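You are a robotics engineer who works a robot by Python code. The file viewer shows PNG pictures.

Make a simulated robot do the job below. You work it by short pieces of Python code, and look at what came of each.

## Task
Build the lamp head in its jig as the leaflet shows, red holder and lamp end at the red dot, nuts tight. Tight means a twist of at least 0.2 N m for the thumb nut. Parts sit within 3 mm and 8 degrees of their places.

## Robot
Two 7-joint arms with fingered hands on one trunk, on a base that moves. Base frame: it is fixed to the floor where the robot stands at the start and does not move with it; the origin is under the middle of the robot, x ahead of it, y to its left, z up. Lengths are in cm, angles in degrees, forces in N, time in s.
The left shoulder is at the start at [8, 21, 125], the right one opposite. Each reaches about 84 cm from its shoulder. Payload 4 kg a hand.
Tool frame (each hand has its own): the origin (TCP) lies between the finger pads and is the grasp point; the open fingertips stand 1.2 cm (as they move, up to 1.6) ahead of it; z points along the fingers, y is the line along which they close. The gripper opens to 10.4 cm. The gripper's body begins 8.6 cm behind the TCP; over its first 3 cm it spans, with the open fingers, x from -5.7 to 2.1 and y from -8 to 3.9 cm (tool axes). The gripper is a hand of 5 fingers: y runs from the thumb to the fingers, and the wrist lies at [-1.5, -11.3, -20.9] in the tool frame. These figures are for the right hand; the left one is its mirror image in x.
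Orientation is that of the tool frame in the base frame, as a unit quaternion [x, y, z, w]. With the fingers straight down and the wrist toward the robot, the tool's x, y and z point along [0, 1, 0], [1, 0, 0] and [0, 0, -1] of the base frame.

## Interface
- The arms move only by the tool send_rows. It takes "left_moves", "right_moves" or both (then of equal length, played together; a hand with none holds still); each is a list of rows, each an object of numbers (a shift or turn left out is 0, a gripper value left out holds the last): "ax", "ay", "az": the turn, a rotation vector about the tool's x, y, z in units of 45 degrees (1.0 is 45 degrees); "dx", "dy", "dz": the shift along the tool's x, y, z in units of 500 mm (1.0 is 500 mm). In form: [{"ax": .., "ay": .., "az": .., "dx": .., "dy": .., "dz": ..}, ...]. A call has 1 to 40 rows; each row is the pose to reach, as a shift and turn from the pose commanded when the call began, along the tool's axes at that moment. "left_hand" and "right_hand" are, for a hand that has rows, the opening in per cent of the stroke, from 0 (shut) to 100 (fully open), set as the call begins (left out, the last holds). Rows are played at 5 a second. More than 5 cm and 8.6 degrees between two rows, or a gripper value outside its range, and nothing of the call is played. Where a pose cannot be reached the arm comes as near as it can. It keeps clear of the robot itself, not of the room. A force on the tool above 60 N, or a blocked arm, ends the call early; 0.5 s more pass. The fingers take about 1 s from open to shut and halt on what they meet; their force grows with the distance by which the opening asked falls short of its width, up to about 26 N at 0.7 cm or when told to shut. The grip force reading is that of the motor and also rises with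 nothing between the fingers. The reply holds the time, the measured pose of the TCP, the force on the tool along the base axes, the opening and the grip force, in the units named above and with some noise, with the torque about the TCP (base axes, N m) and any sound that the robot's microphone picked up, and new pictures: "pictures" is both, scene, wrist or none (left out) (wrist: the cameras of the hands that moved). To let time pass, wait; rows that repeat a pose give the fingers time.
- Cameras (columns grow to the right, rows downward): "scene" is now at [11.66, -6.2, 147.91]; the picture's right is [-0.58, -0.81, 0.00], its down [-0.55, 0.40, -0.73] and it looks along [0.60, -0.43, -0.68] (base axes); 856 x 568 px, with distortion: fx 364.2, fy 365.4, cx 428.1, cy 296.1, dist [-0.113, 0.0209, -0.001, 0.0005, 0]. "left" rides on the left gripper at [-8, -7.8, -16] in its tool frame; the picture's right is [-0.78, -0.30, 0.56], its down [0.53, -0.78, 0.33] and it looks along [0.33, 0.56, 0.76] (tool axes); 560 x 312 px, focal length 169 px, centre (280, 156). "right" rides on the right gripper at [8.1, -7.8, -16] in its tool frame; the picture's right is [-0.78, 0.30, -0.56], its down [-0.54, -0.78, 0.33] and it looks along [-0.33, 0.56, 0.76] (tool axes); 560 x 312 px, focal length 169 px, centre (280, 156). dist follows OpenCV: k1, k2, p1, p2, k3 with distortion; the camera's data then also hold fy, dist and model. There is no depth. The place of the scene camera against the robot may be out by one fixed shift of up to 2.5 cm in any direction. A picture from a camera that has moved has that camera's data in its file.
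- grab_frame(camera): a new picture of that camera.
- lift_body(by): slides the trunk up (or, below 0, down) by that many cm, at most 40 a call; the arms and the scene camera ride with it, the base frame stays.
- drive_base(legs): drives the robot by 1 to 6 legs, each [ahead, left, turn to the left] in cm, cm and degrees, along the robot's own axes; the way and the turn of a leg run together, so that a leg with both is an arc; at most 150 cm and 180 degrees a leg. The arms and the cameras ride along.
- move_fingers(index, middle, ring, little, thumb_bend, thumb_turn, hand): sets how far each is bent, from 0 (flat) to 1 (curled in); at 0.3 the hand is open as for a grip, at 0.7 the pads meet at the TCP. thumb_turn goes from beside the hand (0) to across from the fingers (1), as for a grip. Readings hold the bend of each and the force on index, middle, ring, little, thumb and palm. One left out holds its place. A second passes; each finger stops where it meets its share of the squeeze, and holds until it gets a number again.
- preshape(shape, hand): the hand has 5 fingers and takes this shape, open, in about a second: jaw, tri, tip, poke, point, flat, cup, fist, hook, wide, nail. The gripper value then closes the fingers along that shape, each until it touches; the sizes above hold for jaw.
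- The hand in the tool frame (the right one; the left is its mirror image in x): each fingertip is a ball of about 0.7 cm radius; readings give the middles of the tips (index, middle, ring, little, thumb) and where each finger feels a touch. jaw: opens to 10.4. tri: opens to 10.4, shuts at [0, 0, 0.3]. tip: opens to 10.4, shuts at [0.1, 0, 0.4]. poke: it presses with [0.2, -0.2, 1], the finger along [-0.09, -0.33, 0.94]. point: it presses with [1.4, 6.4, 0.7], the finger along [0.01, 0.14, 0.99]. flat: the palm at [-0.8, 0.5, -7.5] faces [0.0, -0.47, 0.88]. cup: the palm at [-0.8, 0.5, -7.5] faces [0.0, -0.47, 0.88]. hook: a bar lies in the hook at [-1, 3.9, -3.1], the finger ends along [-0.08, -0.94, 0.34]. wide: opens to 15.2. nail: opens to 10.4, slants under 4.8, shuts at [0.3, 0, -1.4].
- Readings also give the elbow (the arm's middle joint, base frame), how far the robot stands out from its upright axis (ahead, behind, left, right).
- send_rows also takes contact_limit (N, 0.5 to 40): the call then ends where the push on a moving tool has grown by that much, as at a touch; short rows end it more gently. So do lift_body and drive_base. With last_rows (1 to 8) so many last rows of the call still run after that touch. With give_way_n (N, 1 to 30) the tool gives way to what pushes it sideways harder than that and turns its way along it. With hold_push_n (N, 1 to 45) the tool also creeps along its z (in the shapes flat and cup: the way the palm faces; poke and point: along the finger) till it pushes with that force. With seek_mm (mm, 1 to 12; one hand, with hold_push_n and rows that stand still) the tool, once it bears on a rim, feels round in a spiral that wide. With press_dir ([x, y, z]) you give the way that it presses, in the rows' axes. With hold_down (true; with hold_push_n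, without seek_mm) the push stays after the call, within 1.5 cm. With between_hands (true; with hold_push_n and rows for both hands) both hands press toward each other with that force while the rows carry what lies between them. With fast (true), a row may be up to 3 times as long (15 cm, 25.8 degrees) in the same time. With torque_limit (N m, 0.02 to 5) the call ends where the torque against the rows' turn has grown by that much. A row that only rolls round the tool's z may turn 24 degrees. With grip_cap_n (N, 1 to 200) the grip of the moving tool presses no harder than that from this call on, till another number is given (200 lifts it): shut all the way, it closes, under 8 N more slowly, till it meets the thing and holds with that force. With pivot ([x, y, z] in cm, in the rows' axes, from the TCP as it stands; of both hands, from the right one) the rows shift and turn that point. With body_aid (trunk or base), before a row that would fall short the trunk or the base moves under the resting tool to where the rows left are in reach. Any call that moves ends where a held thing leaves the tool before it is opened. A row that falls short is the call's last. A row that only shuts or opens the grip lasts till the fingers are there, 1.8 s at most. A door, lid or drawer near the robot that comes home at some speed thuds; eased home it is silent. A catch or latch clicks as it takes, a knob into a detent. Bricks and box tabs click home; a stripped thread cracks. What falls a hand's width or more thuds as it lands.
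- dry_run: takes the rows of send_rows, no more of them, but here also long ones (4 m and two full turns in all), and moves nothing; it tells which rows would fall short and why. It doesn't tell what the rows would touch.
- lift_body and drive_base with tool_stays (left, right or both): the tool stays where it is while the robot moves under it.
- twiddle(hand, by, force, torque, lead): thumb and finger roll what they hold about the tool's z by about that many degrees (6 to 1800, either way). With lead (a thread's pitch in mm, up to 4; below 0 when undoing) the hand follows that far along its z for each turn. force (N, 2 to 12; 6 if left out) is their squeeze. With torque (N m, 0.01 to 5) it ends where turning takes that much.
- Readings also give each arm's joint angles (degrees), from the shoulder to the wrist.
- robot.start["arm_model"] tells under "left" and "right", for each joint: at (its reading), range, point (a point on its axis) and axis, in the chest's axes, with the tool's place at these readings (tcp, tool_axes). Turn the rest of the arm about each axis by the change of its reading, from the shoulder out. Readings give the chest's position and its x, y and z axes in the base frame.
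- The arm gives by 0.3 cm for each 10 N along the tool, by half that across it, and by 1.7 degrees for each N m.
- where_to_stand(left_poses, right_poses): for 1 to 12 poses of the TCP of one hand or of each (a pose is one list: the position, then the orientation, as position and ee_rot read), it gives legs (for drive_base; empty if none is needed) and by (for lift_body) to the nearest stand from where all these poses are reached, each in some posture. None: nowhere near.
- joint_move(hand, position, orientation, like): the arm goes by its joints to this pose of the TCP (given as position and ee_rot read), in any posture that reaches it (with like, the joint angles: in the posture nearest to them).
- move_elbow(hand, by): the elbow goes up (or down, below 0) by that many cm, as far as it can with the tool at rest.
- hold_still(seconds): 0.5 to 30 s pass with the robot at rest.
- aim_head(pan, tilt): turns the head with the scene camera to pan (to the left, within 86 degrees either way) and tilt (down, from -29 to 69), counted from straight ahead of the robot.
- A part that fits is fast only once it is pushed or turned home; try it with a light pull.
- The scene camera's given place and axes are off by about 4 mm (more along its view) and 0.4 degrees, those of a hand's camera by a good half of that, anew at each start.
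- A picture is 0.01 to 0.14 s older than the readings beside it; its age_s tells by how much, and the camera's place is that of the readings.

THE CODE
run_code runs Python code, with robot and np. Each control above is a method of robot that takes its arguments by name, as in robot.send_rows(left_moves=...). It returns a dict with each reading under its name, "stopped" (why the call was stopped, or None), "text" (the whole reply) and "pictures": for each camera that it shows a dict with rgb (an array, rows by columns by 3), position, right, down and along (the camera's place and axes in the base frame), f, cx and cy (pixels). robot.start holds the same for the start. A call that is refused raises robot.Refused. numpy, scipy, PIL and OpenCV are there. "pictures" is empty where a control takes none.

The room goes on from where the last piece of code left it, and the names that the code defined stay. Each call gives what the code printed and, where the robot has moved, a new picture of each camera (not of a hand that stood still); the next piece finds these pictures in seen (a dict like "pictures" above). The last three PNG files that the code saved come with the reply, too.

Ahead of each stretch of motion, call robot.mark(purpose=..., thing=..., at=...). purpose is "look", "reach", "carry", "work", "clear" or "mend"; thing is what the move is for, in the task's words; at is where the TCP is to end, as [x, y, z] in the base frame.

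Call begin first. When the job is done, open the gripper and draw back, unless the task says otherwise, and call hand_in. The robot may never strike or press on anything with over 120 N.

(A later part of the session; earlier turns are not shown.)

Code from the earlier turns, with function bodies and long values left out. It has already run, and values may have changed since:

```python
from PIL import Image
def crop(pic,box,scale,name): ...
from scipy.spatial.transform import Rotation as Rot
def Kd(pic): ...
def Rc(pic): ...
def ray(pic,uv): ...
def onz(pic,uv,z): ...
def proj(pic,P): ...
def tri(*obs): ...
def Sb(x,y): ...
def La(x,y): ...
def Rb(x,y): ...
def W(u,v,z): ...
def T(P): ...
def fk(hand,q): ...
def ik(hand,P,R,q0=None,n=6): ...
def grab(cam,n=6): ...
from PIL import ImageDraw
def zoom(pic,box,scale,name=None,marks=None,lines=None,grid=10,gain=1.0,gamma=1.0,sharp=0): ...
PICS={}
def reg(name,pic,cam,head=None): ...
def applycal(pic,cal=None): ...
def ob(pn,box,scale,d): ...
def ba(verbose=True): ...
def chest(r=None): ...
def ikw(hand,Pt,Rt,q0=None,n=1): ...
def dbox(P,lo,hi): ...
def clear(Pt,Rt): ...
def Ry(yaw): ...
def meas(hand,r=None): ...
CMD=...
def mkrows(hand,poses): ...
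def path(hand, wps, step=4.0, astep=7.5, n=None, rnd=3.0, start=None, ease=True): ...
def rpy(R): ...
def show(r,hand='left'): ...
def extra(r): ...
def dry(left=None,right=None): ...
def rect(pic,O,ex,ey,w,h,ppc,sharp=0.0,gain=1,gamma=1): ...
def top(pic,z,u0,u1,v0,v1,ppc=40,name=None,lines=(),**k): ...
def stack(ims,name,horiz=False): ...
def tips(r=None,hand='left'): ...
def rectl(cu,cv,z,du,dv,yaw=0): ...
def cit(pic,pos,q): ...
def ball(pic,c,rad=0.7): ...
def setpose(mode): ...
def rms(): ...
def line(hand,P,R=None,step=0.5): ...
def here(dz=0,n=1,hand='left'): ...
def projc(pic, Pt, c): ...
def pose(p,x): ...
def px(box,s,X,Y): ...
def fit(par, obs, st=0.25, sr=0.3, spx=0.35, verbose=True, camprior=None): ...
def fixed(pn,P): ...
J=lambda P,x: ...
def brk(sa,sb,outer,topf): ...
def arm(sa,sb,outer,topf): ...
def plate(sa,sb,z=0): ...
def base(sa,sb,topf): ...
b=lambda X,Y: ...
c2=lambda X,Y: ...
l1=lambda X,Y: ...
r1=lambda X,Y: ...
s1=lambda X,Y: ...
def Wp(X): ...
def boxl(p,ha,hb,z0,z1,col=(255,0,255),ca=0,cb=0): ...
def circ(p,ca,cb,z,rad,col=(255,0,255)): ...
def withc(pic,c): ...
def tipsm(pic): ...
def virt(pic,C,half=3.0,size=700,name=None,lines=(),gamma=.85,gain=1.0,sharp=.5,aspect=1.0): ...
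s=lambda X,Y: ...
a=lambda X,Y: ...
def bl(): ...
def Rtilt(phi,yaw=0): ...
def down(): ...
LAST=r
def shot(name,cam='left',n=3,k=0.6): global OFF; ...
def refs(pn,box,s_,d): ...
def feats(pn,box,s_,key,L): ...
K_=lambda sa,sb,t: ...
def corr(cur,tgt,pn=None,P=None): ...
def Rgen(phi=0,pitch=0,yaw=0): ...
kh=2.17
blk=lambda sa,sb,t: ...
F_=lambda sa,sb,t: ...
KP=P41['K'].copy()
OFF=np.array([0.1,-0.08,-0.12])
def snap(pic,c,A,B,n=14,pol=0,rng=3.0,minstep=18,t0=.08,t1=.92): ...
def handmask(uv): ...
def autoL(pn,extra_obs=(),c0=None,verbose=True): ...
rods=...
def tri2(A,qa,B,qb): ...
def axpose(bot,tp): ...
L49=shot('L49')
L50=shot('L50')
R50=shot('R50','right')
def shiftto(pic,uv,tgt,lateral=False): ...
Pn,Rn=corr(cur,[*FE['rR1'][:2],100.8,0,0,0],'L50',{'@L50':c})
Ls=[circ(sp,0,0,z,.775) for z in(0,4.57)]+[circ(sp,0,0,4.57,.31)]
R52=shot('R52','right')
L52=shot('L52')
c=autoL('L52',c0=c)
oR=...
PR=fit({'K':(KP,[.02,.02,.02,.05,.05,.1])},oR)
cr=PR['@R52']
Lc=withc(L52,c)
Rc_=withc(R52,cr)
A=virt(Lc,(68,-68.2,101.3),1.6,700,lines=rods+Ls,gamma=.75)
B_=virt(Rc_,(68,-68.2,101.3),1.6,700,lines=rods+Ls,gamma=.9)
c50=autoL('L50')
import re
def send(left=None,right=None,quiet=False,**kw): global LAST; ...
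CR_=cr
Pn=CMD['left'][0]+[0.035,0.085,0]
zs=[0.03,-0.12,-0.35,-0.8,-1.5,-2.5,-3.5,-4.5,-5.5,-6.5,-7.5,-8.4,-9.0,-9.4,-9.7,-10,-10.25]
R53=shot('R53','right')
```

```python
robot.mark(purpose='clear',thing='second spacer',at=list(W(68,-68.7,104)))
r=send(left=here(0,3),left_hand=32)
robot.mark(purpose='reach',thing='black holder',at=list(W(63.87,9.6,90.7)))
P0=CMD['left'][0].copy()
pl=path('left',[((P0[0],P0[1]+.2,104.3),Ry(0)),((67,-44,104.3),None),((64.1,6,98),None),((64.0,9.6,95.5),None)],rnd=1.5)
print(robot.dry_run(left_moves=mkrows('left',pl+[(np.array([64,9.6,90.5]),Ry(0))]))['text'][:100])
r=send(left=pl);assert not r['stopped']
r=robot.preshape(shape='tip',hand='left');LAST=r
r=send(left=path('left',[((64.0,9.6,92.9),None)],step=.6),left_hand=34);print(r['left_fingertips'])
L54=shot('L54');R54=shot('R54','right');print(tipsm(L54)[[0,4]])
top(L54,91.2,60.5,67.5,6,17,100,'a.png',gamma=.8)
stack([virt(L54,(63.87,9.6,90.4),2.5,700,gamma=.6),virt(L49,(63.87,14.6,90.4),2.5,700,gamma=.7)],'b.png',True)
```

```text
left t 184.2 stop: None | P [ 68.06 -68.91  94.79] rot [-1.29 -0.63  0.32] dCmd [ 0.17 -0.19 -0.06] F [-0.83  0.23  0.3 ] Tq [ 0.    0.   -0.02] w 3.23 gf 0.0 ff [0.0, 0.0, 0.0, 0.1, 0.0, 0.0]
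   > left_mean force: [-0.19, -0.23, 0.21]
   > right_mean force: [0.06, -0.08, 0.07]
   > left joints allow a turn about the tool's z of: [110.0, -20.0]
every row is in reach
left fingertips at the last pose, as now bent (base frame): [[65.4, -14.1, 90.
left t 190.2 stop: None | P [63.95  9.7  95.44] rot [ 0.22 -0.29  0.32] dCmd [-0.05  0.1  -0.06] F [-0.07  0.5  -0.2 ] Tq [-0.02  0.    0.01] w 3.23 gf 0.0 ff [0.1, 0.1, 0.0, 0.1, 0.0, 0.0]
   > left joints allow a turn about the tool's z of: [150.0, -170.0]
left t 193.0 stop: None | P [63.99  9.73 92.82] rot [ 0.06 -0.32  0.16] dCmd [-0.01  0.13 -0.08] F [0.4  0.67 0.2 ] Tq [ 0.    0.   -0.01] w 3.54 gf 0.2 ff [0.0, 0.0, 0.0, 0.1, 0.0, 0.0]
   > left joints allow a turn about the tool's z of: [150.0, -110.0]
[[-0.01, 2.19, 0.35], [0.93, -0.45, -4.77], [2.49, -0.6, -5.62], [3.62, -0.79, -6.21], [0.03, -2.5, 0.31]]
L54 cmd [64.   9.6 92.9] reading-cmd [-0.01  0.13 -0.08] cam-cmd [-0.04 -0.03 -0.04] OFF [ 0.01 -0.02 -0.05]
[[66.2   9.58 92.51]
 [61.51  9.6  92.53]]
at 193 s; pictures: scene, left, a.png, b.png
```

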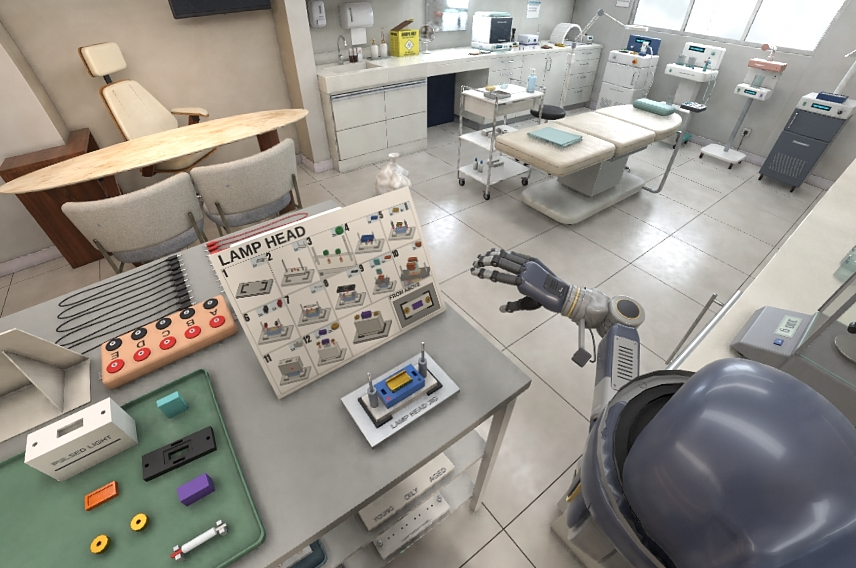

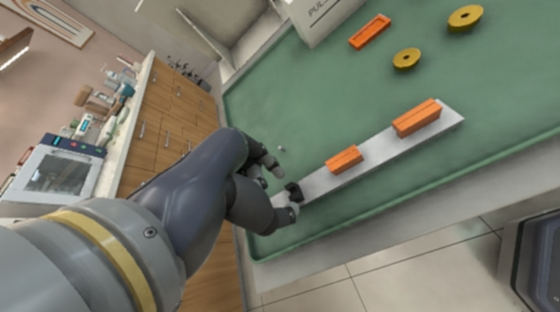

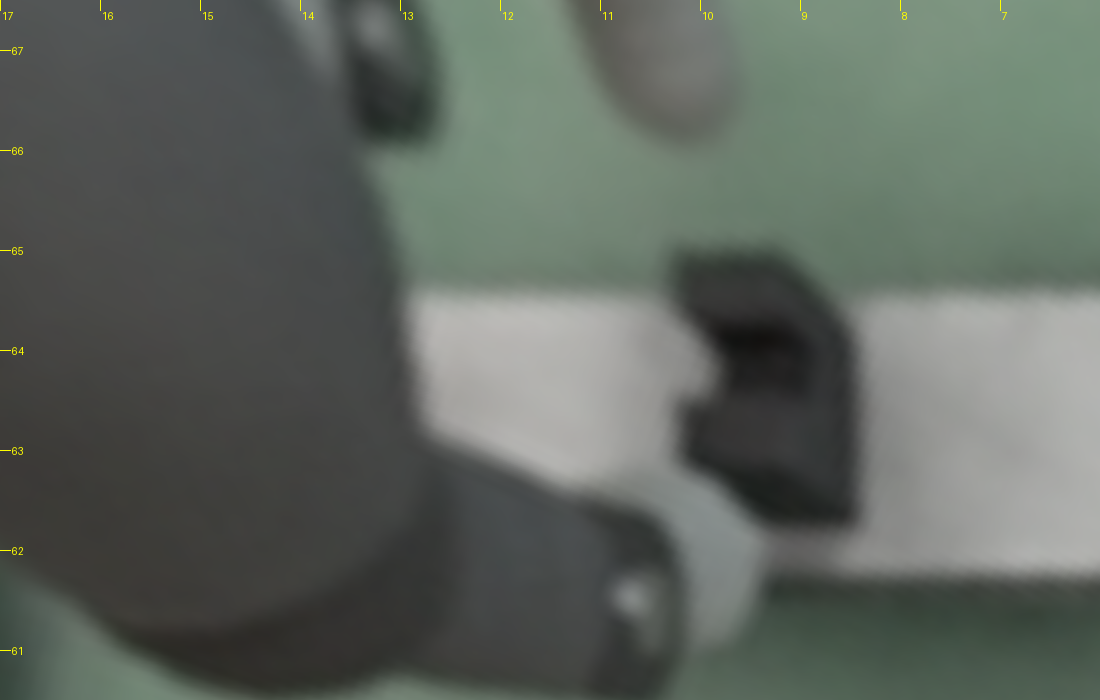

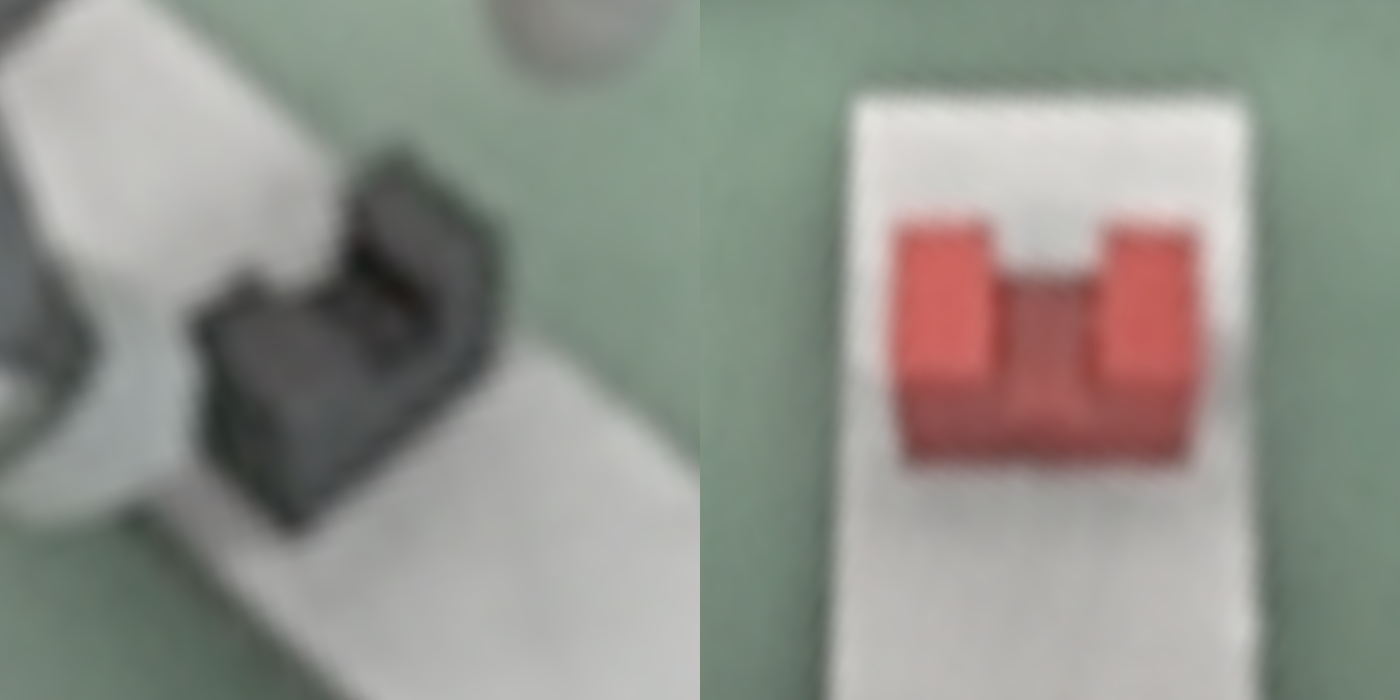

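```python
import inspect
pic=PICS['L54']
zoom(pic,(0,0,560,312),2,'a.png')
virt(pic,(63.9,12,90.5),half=5,size=900,name='b.png')
print(CR_)
```

```text
[-0.1   0.04 -0.08 -0.2  -0.39 -0.07]
at 193 s; pictures: a.png, b.png
```

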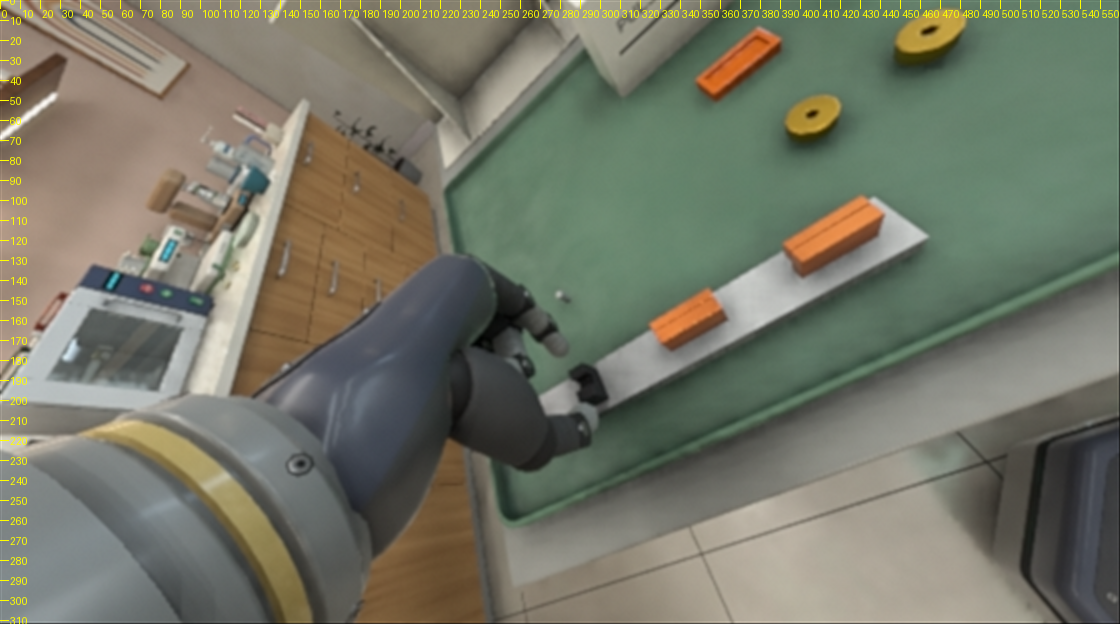

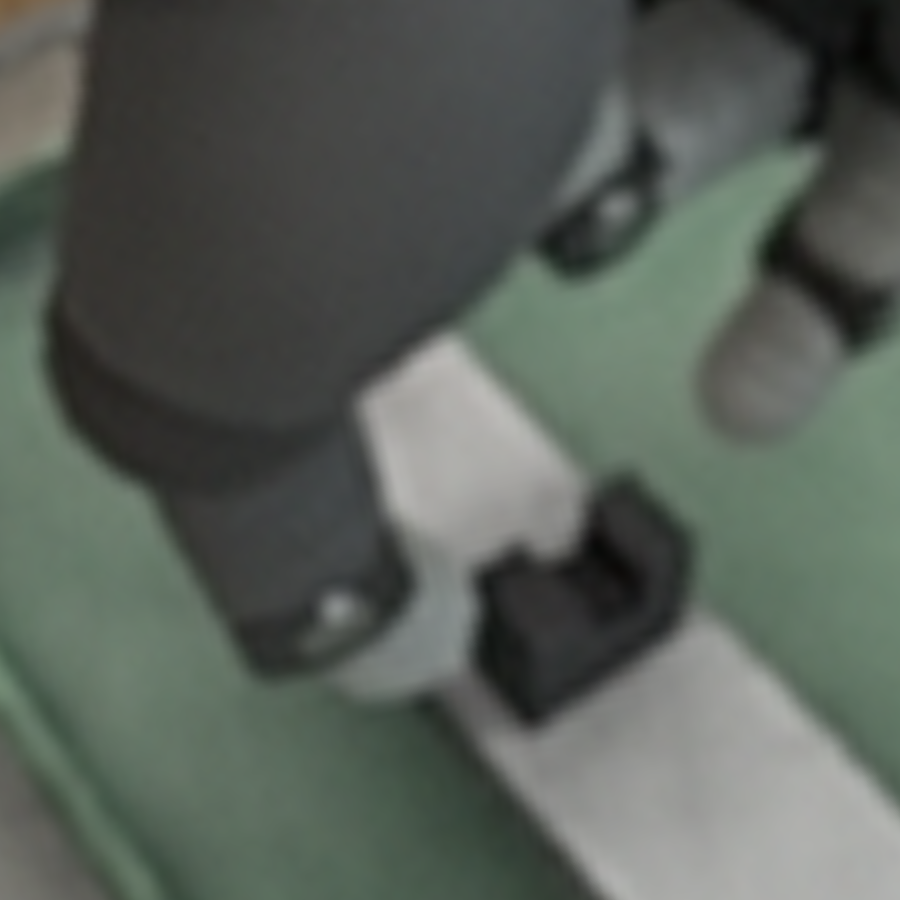

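```python
r=send(left=line('left',(64.0,9.58,90.72),step=0.8),contact_limit=3)
if not r['stopped']:
    r=send(left=here(0,4),left_hand=0,grip_cap_n=7)
    print(tips())
    pic=shot('L55');virt(pic,(63.9,9.6,90.5),half=3.5,size=700,name='a.png')
```

```text
left t 194.3 stop: None | P [63.9   9.52 90.52] rot [ 0.06 -0.32  0.16] dCmd [-0.1  -0.06 -0.2 ] F [-1.45 -0.41 -1.2 ] Tq [ 0.01 -0.03  0.01] w 3.38 gf 0.0 ff [0.0, 0.0, 0.0, 0.0, 0.0, 0.1]
   > left joints allow a turn about the tool's z of: [150.0, -180.0]
left t 196.2 stop: None | P [63.9   9.51 90.56] rot [ 0.06 -0.32  0.16] dCmd [-0.1  -0.07 -0.16] F [0.4  0.36 1.  ] Tq [ 0.01 -0.01 -0.01] w 1.63 gf 6.9 ff [7.9, 0.0, 0.0, 0.0, 7.0, 0.0]
   > left_mean force: [-0.05, 0.01, 0.33]
   > left_touch: [[-0.14, 1.03, 0.47], -, -, -, [0.02, -1.26, 0.31]]
   > right_mean force: [-0.05, 0.16, -0.06]
   > left joints allow a turn about the tool's z of: [150.0, -180.0]
[[65.25  9.39 90.18]
 [63.46 10.28 96.09]
 [63.27 12.05 96.91]
 [63.3  13.23 97.44]
 [62.08  9.54 90.18]]
L55 cmd [64.    9.58 90.72] reading-cmd [-0.1  -0.07 -0.16] cam-cmd [-0.04 -0.08  0.06] OFF [-0.04 -0.06 -0.05]
at 196 s; pictures: scene, left, a.png
```

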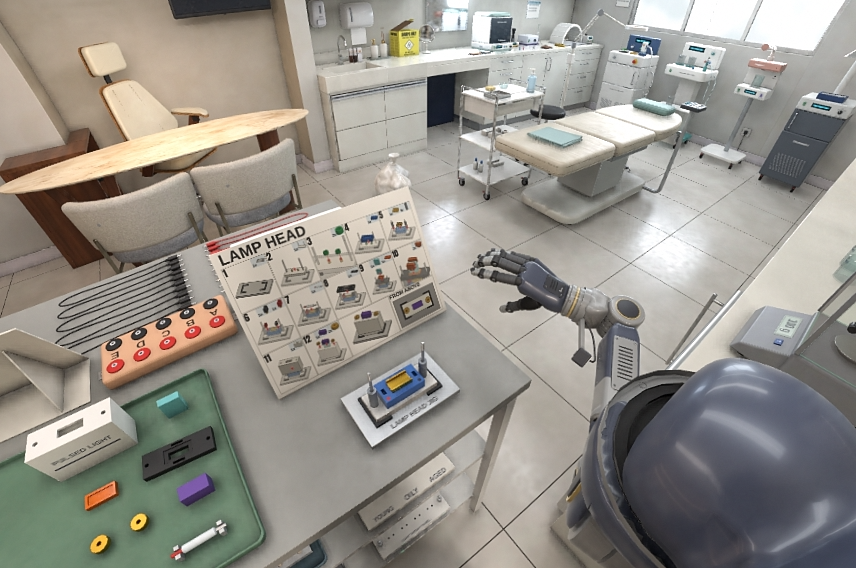

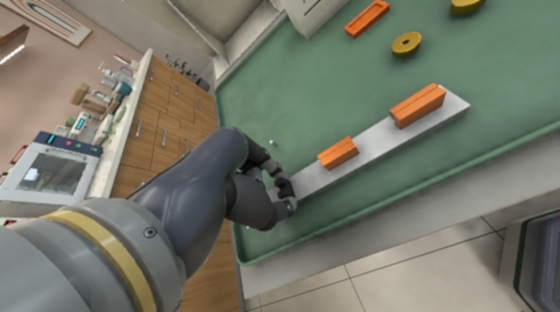

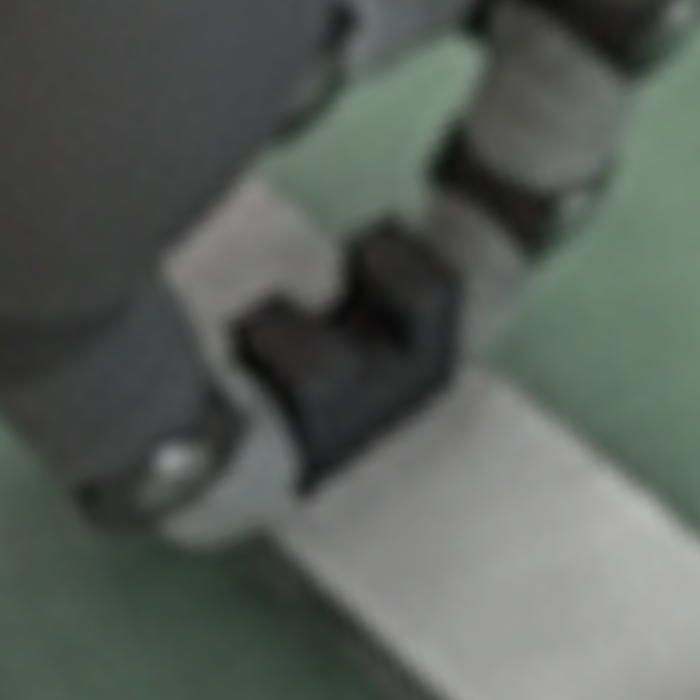

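```python
robot.mark(purpose='carry',thing='black holder',at=[float(x) for x in W(68.1,-66.15,94.5)])
r=send(left=line('left',(64.0,9.58,92.5),step=0.6),contact_limit=8)
if not r['stopped']:
    pic=shot('L56');A=virt(pic,(63.9,9.6,92.0),half=3,size=600)
    rows=path('left',[((64,9,99),None),((66,-30,105.5),None),((68.15,-65.8,105.5),None),((68.15,-66.15,96.2),None)],step=4.5,rnd=3)
    print(len(rows),robot.dry_run(left_moves=mkrows('left',rows))['text'][:300])
    A.save('a.png')
```

```text
left t 197.3 stop: None | P [63.92  9.52 92.46] rot [ 0.06 -0.32  0.16] dCmd [-0.08 -0.06 -0.04] F [-0.83  0.55  0.1 ] Tq [ 0.03 -0.01  0.01] w 1.52 gf 6.9 ff [6.5, 0.0, 0.0, 0.0, 6.5, 0.0]
   > left_touch: [[-0.14, 0.86, 0.41], -, -, -, [-0.1, -1.17, 0.35]]
   > left joints allow a turn about the tool's z of: [150.0, -110.0]
L56 cmd [64.    9.58 92.5 ] reading-cmd [-0.08 -0.06 -0.04] cam-cmd [-0.11 -0.12  0.06] OFF [-0.07 -0.08 -0.01]
22 every row is in reach
left fingertips at the last pose, as now bent (base frame): [[43.4, -85.9, 95.6], [42.0, -84.4, 101.9], [42.4, -82.7, 102.6], [42.8, -81.6, 103.1], [40.3, -84.8, 95.7]]
at 197 s; pictures: scene, left, a.png
```

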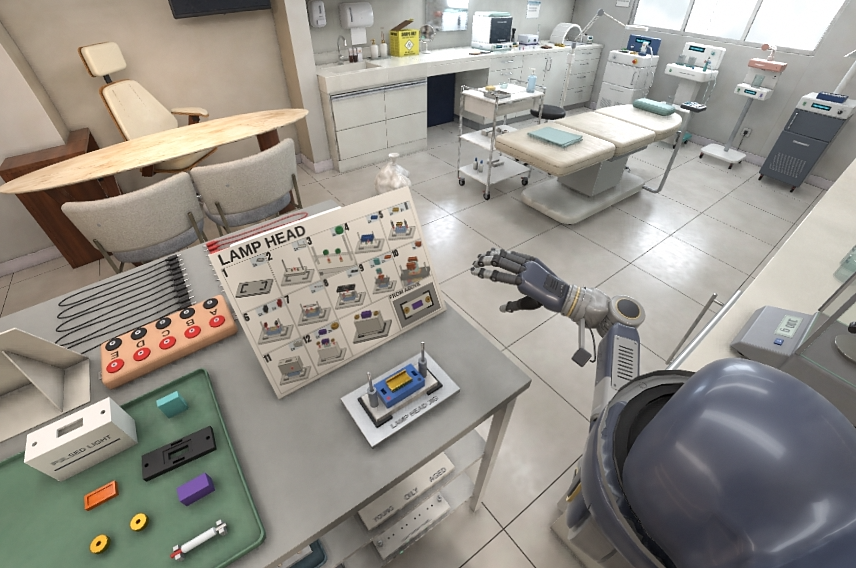

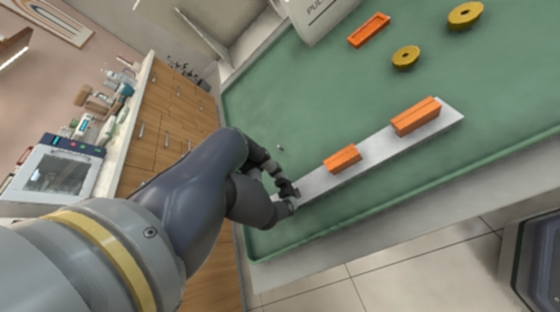

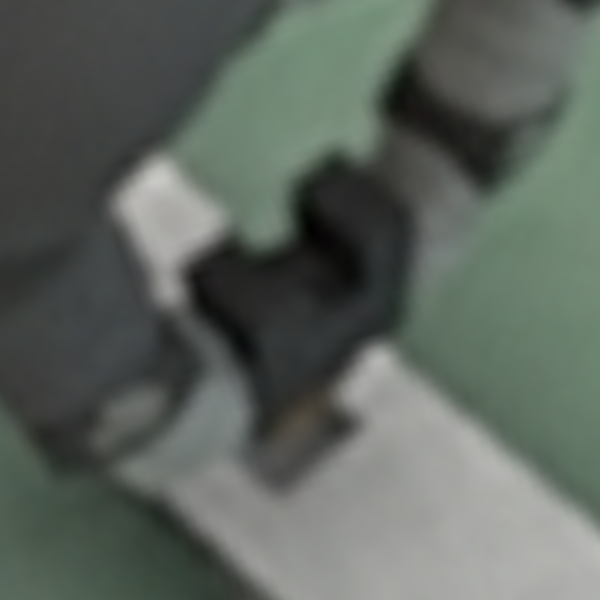

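```python
r=send(left=rows,contact_limit=None) if False else send(left=rows)
L=shot('L57');R_=shot('R57','right')
c=autoL('L57');Lc=withc(L,c);Rc_=withc(R_,CR_)
slot=boxl(KP,.6,.3,kh,kh,(0,255,0),cb=-3.4)
blkl=boxl(KP,2.28,4.19,0,kh)
A=virt(Lc,(68.04,-66.15,94.5),half=3.5,size=800,lines=slot+blkl);B=virt(Rc_,(68.04,-66.15,94.5),half=3.5,size=800,lines=slot+blkl+rods)
stack([A,B],'a.png',True)
A=virt(Lc,(68.04,-66.15,95.2),half=2.2,size=800,gamma=.6);B=virt(Rc_,(68.04,-66.15,95.2),half=2.2,size=800,gamma=.6)
stack([A,B],'b.png',True)
```

```text
left t 202.9 stop: None | P [ 68.25 -66.03  96.07] rot [ 0.15 -0.39  0.16] dCmd [ 0.1   0.12 -0.13] F [ 0.3   0.64 -1.  ] Tq [-0.    0.01  0.  ] w 1.51 gf 7.2 ff [6.3, 0.1, 0.0, 0.0, 6.2, 0.0]
   > left_touch: [[-0.11, 0.98, 0.37], -, -, -, [-0.08, -1.2, 0.26]]
   > left joints allow a turn about the tool's z of: [120.0, -30.0]
L57 cmd [ 68.15 -66.15  96.2 ] reading-cmd [ 0.1   0.12 -0.13] cam-cmd [ 0.09 -0.06 -0.22] OFF [ 0.03 -0.01 -0.11]
L57 corr [ 0.08  0.09  0.1   0.1  -0.08  0.18] [(5, 0.02, 0.08), (14, -0.0, 0.05), (12, 0.04, 0.13), (2, 0.03, 0.03)]
at 203 s; pictures: scene, left, a.png, b.png
```

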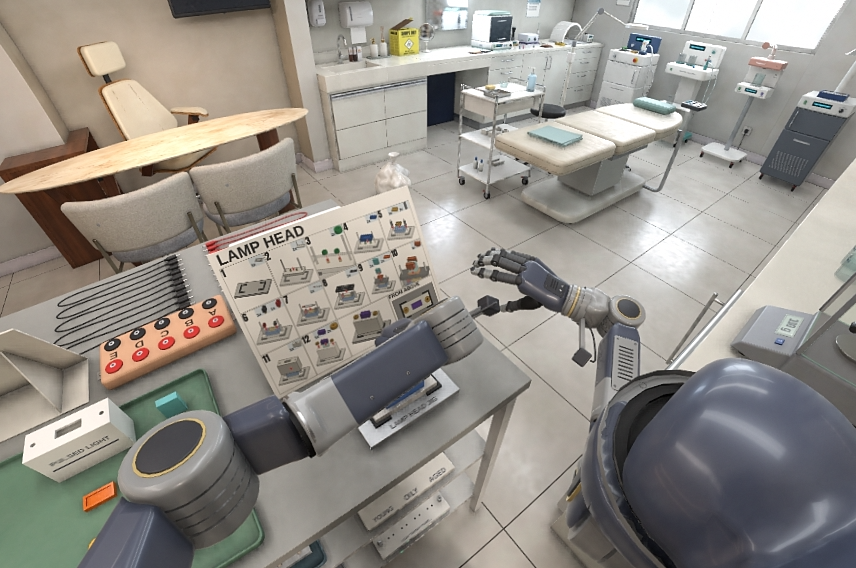

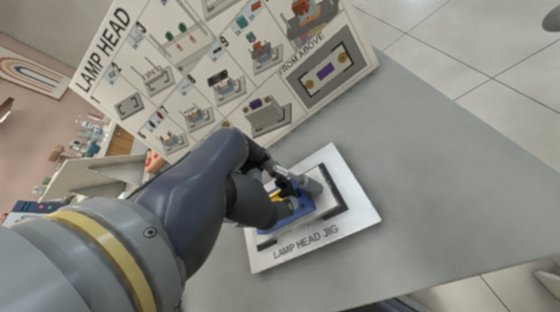

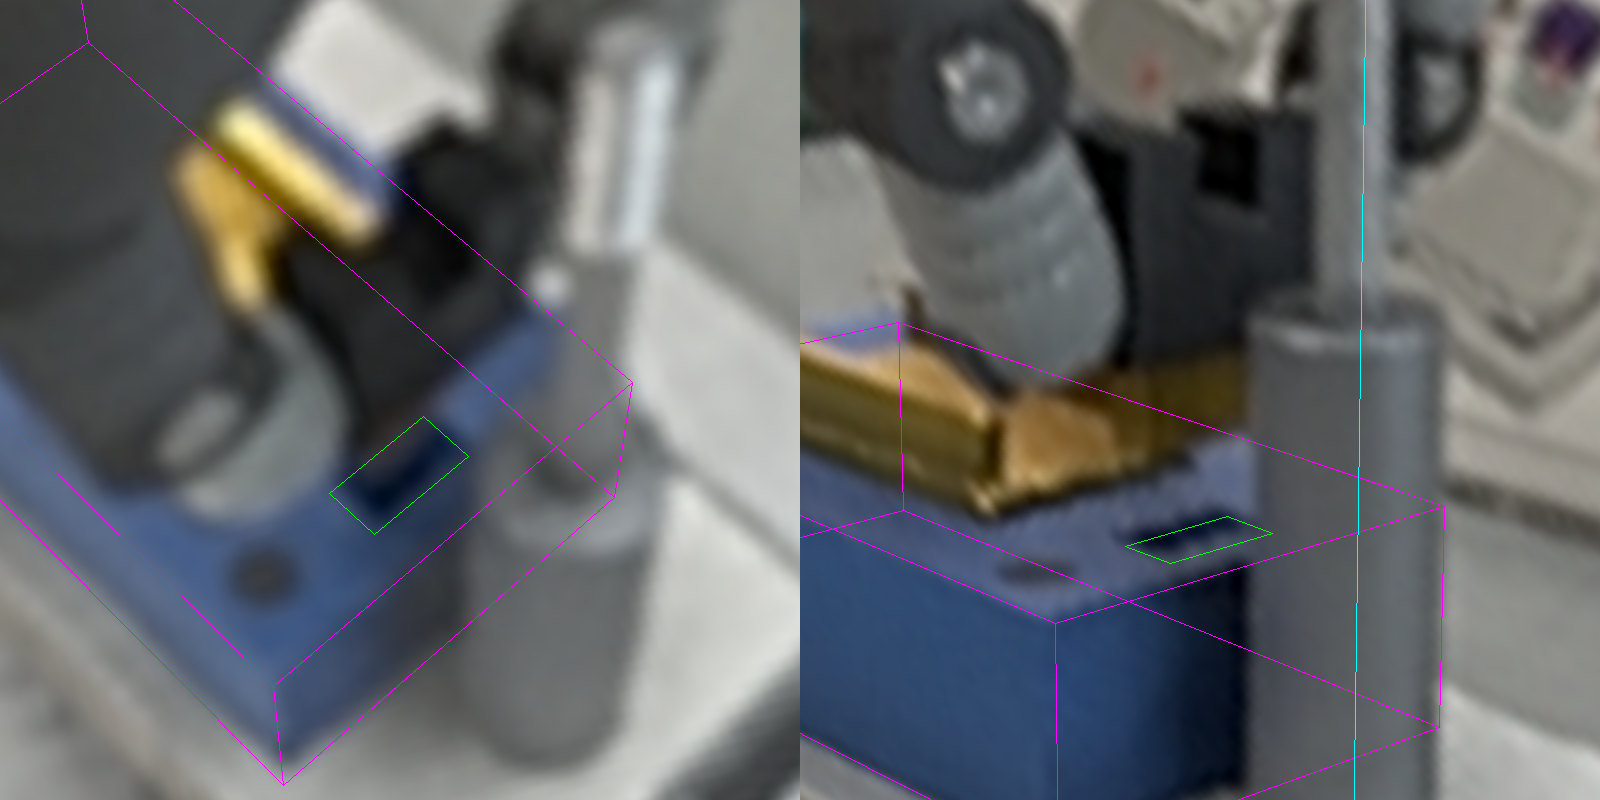

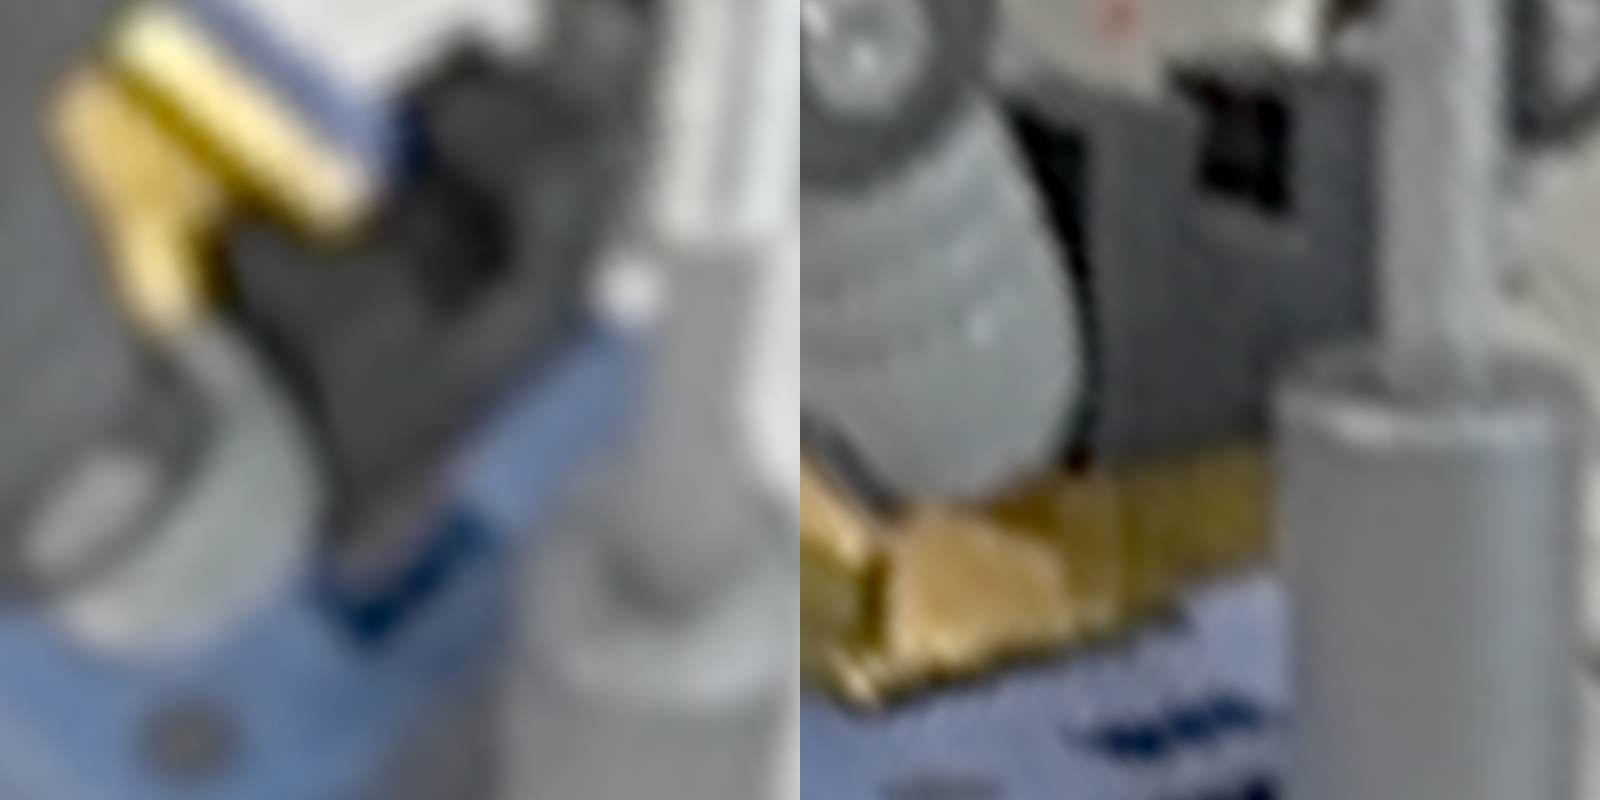

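```python
def enh(im,lo=10,hi=130):
    a_=np.clip((np.asarray(im).astype(float)-lo)/(hi-lo),0,1);o=Image.fromarray((a_*255).astype(np.uint8));o.back=getattr(im,'back',None);return o
def gridim(im,st=100):
    d=ImageDraw.Draw(im)
    for x in range(0,im.width,st): d.line([(x,0),(x,8)],fill=(255,255,0));d.text((x+2,8),str(x),fill=(255,255,0))
    for y in range(st,im.height,st): d.line([(0,y),(8,y)],fill=(255,255,0));d.text((10,y-5),str(y),fill=(255,255,0))
    return im
L=shot('L57',n=8);R_=shot('R57','right',n=8)
c=autoL('L57');Lc=withc(L,c);Rc_=withc(R_,CR_)
A=gridim(enh(virt(Lc,(68.04,-66.15,95.2),half=2.2,size=800,gamma=1)));B=gridim(enh(virt(Rc_,(68.04,-66.15,95.2),half=2.2,size=800,gamma=1)))
A.save('a.png');B.save('b.png')
C5=gridim(enh(virt(PICS['L55'],(63.9,9.6,90.3),half=2.2,size=800,gamma=1)));C5.save('c.png')
```

```text
L57 cmd [ 68.15 -66.15  96.2 ] reading-cmd [ 0.1   0.12 -0.13] cam-cmd [ 0.09 -0.06 -0.22] OFF [ 0.07  0.01 -0.15]
L57 corr [ 0.04  0.07  0.12  0.1  -0.07  0.19] [(5, 0.04, 0.05), (14, 0.01, 0.07), (12, 0.02, 0.11), (2, 0.03, 0.03)]
at 203 s; pictures: a.png, b.png, c.png
```

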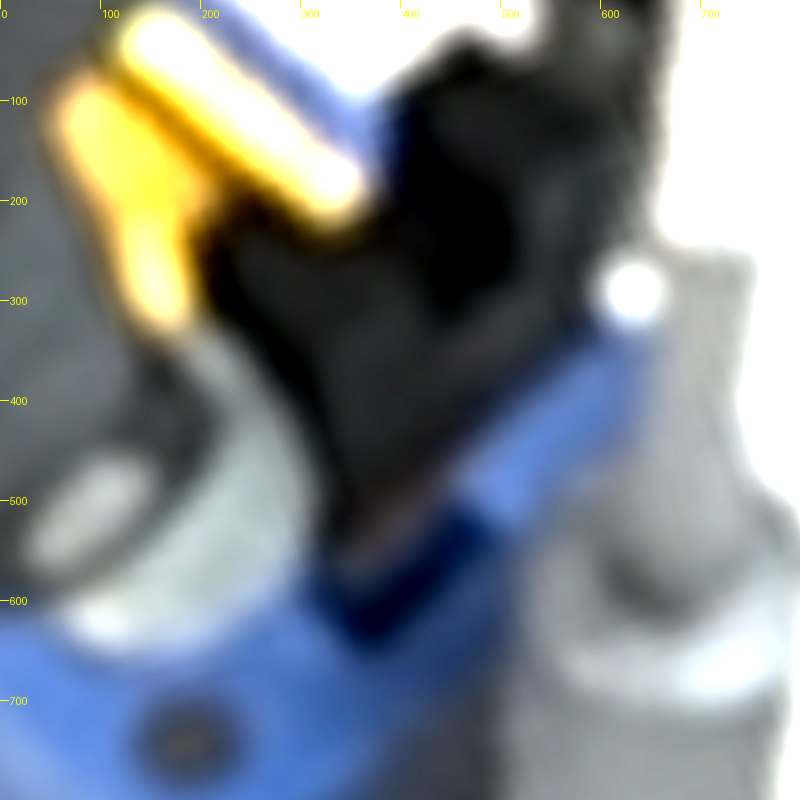

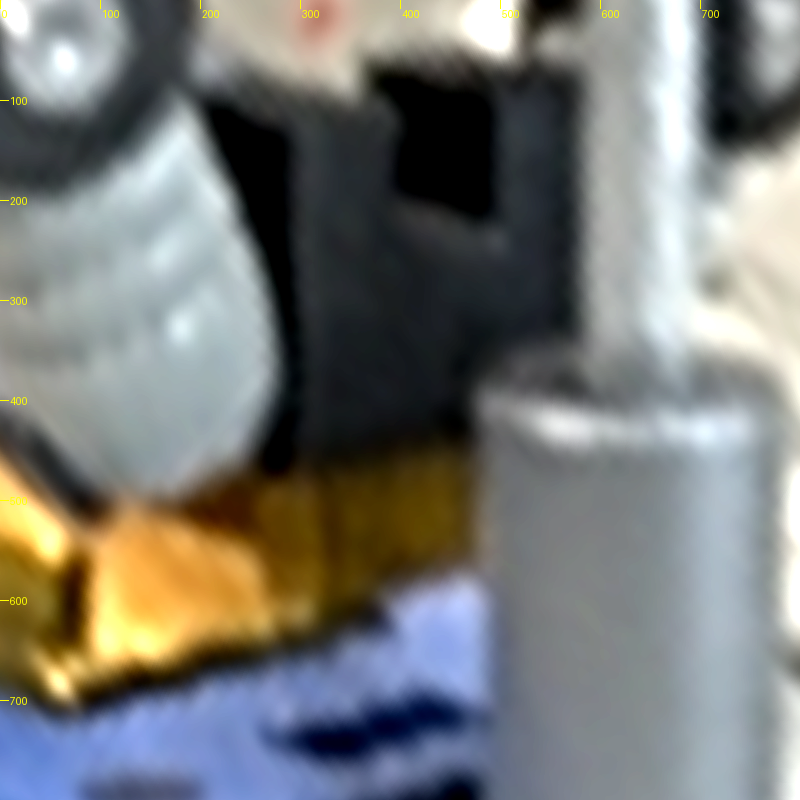

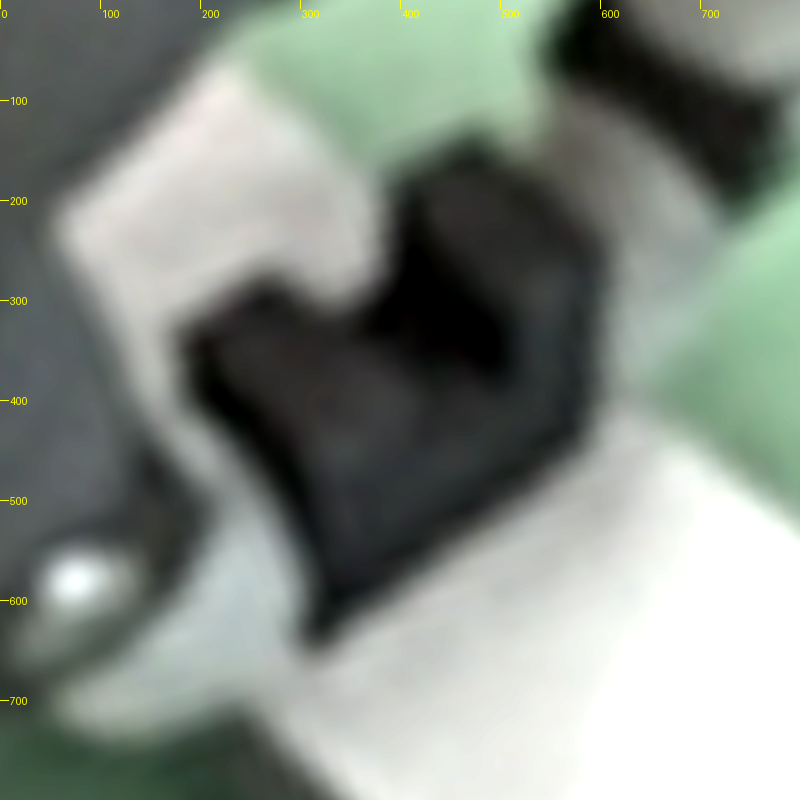

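```python
def vf(pn,im,key,Lq):
    out=[]
    for x,q in Lq:
        if isinstance(x,tuple) and len(x)==2:
            out.append((pn,(lambda P,x=x:[pose(P[key] if isinstance(key,str) else key,y(P) if callable(y) else y) for y in x]),np.array([im.back(*w) for w in q])))
        else: out.append((pn,(lambda P,x=x:pose(P[key] if isinstance(key,str) else key,x(P) if callable(x) else x)),im.back(*q)))
    return out
hh=lambda sa,sb,t:(lambda P:[sa*P['ha'],sb*P['hb'],t*P['hh']])
hn=lambda sa,sb,t:(lambda P:[sa*P['na'],sb*P['hb'],P['hh']-(1-t)*P['nd']])
ht=lambda sa,sb,t:(lambda P:[sa*P['ta'],sb*P['tb'],-t*P['tl']])
B2=gridim(virt(Rc_,(68.04,-66.15,93),half=3.0,size=900,gamma=.7));B2.save('a.png')
o55=vf('L55',C5,'H0',[(hh(-1,1,1),(170,335)),(hn(-1,1,1),(268,268)),(hn(1,1,1),(392,183)),(hh(1,1,1),(478,125)),(hh(1,-1,1),(612,240)),(hh(1,-1,0),(590,450)),(hh(-1,-1,0),(305,660))])
oL=vf('L57',A,'H',[(hh(1,1,1),(468,25)),(hn(1,1,1),(385,90)),(hh(-1,1,1),(185,245)),((hh(1,-1,0),hh(-1,-1,0)),[(585,338),(450,455)]),(hn(1,-1,0),(515,270))])
oR=vf('R57',B,'H',[(hh(-1,-1,1),(292,128)),(hh(-1,-1,0),(300,470)),(hn(-1,-1,1),(398,108)),(hn(1,-1,1),(497,85)),(hn(1,-1,0),(497,222)),(hn(1,1,1),(365,68)),((hh(1,-1,0),hh(-1,-1,0)),[(470,437)]),(ht(-1,-1,1),(330,610)),((ht(1,-1,1),ht(-1,-1,1)),[(475,572)])])
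HD={'ha':(1.0,.1),'hb':(.58,.1),'hh':(1.8,.15),'na':(.37,.1),'nd':(.7,.2),'ta':(.5,.08),'tb':(.2,.08),'tl':(.75,.2)}
P=fit({**HD,'H0':([63.88,9.62,89.4,0,0,0],[.3,.3,.05,1,1,2]),'H':([68.1,-66.1,94.8,0,0,0],[.5,.5,.5,10,10,10])},o55+oL+oR,camprior={'L57':(c,np.array([.03]*3+[.05]*3)),'R57':(CR_,np.array([.05]*3+[.05]*3))})
```

```text
ha 1.06 +- 0.02
hb 0.51 +- 0.01
hh 1.9 +- 0.03
na 0.4 +- 0.02
nd 0.71 +- 0.04
ta 0.53 +- 0.06
tb 0.18 +- 0.07
tl 0.92 +- 0.05
H0 [63.79  9.55 89.41 -0.12  0.66 -2.25] +- [0.21 0.21 0.05 0.86 0.85 1.05]
H [ 68.13 -65.99  94.99  -1.18   1.44   2.22] +- [0.06 0.06 0.08 1.15 1.12 1.16]
@L55 [ 0.06  0.05 -0.27 -0.02 -0.04  0.04] +- [0.2  0.2  0.2  0.29 0.29 0.3 ]
@L57 [ 0.03  0.09  0.12  0.11 -0.06  0.2 ] +- [0.03 0.03 0.03 0.05 0.05 0.05]
@R57 [-0.05 -0.   -0.09 -0.21 -0.39 -0.1 ] +- [0.05 0.05 0.05 0.05 0.05 0.05]
res [('L55', 0.1), ('L55', 0.1), ('L55', 0.3), ('L55', 0.1), ('L55', 0.1), ('L55', 0.2), ('L55', 0.1), ('L57', 0.2), ('L57', 0.2), ('L57', 0.2), ('L57', 0.1), ('L57', 0.2), ('R57', 0.4), ('R57', 0.2), ('R57', 0.3), ('R57', 0.2), ('R57', 0.1), ('R57', 0.2), ('R57', 0.1), ('R57', 0.1), ('R57', 0.0)]
at 203 s; pictures: a.png
```

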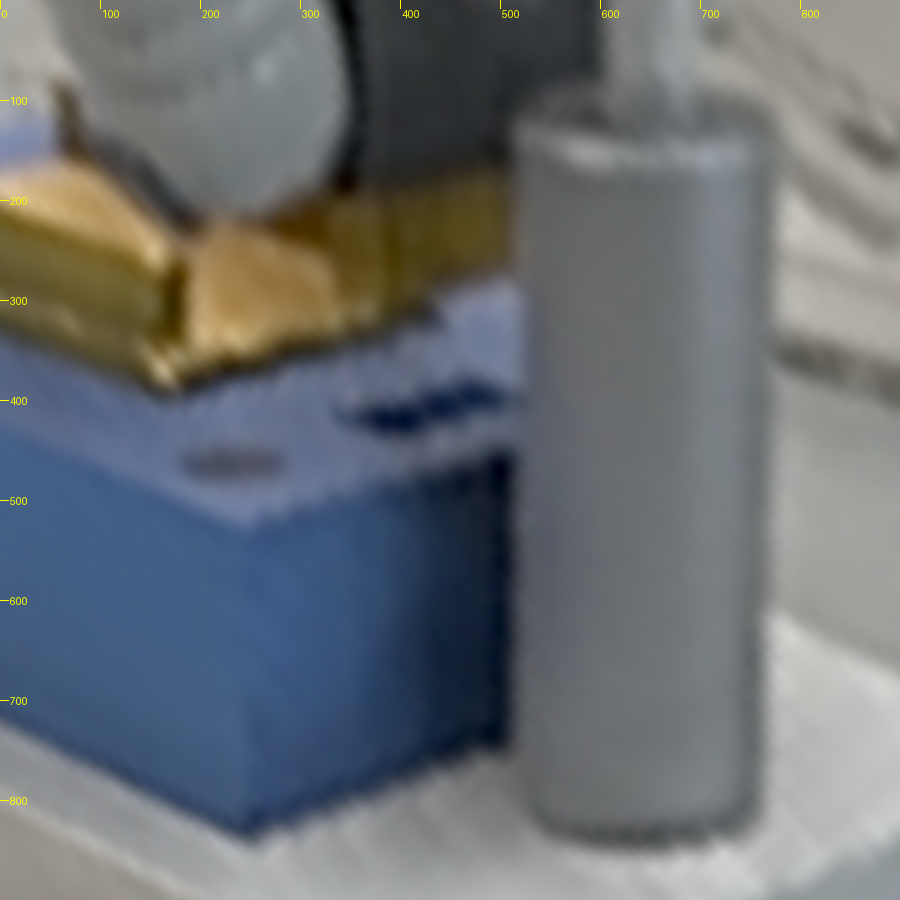

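```python
sl=lambda sa,sb:(lambda P:[P['s0'][0]+sa*P['sa'],P['s0'][1]+sb*P['sb'],kh])
oK=vf('R57',B2,KP,[(blk(-1,-1,1),(243,530)),(blk(-1,-1,0),(248,843)),(sl(-1,1),(330,408)),(sl(-1,-1),(385,437)),(sl(1,1),(480,378))])+vf('L57',A,KP,[(sl(-1,-1),(370,655)),(sl(1,-1),(505,535)),(sl(-1,1),(298,590))])
P=fit({**HD,'s0':([0,-3.4],[.05,.1]),'sa':(.6,.1),'sb':(.28,.1),'H0':([63.88,9.62,89.4,0,0,0],[.3,.3,.05,1,1,2]),'H':([68.1,-66.1,94.8,0,0,0],[.5,.5,.5,10,10,10])},o55+oL+oR+oK,camprior={'L57':(c,np.array([.03]*3+[.05]*3)),'R57':(CR_,np.array([.12]*3+[.1]*3))})
S=pose(KP,[*P['s0'],kh]);print('slot',S,'tab end',pose(P['H'],[0,0,-P['tl']]))
Lc=fixed('L57',P);Rc_=fixed('R57',P)
def hl(p,P=P): return boxl(p,P['ha'],P['hb'],0,P['hh'])+boxl(p,P['ta'],P['tb'],0,-P['tl'],(255,0,0))
slot=boxl(KP,P['sa'],P['sb'],kh,kh,(0,255,0),ca=P['s0'][0],cb=P['s0'][1])
stack([virt(x,(68.04,-66.15,94.8),half=2.5,size=800,gamma=.6,lines=hl(P['H'])+slot) for x in(Lc,Rc_)],'a.png',True)
```

```text
ha 1.06 +- 0.02
hb 0.51 +- 0.01
hh 1.9 +- 0.03
na 0.4 +- 0.02
nd 0.71 +- 0.04
ta 0.53 +- 0.06
tb 0.19 +- 0.07
tl 0.92 +- 0.05
s0 [ 0.07 -3.31] +- [0.03 0.04]
sa 0.62 +- 0.02
sb 0.28 +- 0.02
H0 [63.8   9.55 89.41 -0.09  0.69 -2.22] +- [0.21 0.21 0.05 0.86 0.85 1.05]
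H [ 68.15 -65.98  94.94  -1.12   1.48   2.58] +- [0.05 0.05 0.04 1.14 1.11 1.13]
@L55 [ 0.05  0.05 -0.25 -0.02 -0.04  0.04] +- [0.2  0.2  0.2  0.29 0.29 0.3 ]
@L57 [ 0.02  0.08  0.12  0.1  -0.05  0.2 ] +- [0.03 0.03 0.03 0.05 0.05 0.05]
@R57 [-0.02  0.   -0.13 -0.23 -0.38 -0.09] +- [0.08 0.09 0.06 0.1  0.1  0.09]
res [('L55', 0.1), ('L55', 0.1), ('L55', 0.3), ('L55', 0.0), ('L55', 0.1), ('L55', 0.2), ('L55', 0.1), ('L57', 0.2), ('L57', 0.2), ('L57', 0.1), ('L57', 0.1), ('L57', 0.2), ('R57', 0.4), ('R57', 0.2), ('R57', 0.3), ('R57', 0.2), ('R57', 0.1), ('R57', 0.1), ('R57', 0.1), ('R57', 0.0), ('R57', 0.0), ('R57', 0.3), ('R57', 0.1), ('R57', 0.4), ('R57', 0.3), ('R57', 0.3), ('L57', 0.4), ('L57', 0.2), ('L57', 0.3)]
slot [ 68.1  -66.06  93.21] tab end [ 68.12 -66.    94.02]
at 203 s; pictures: a.png
```

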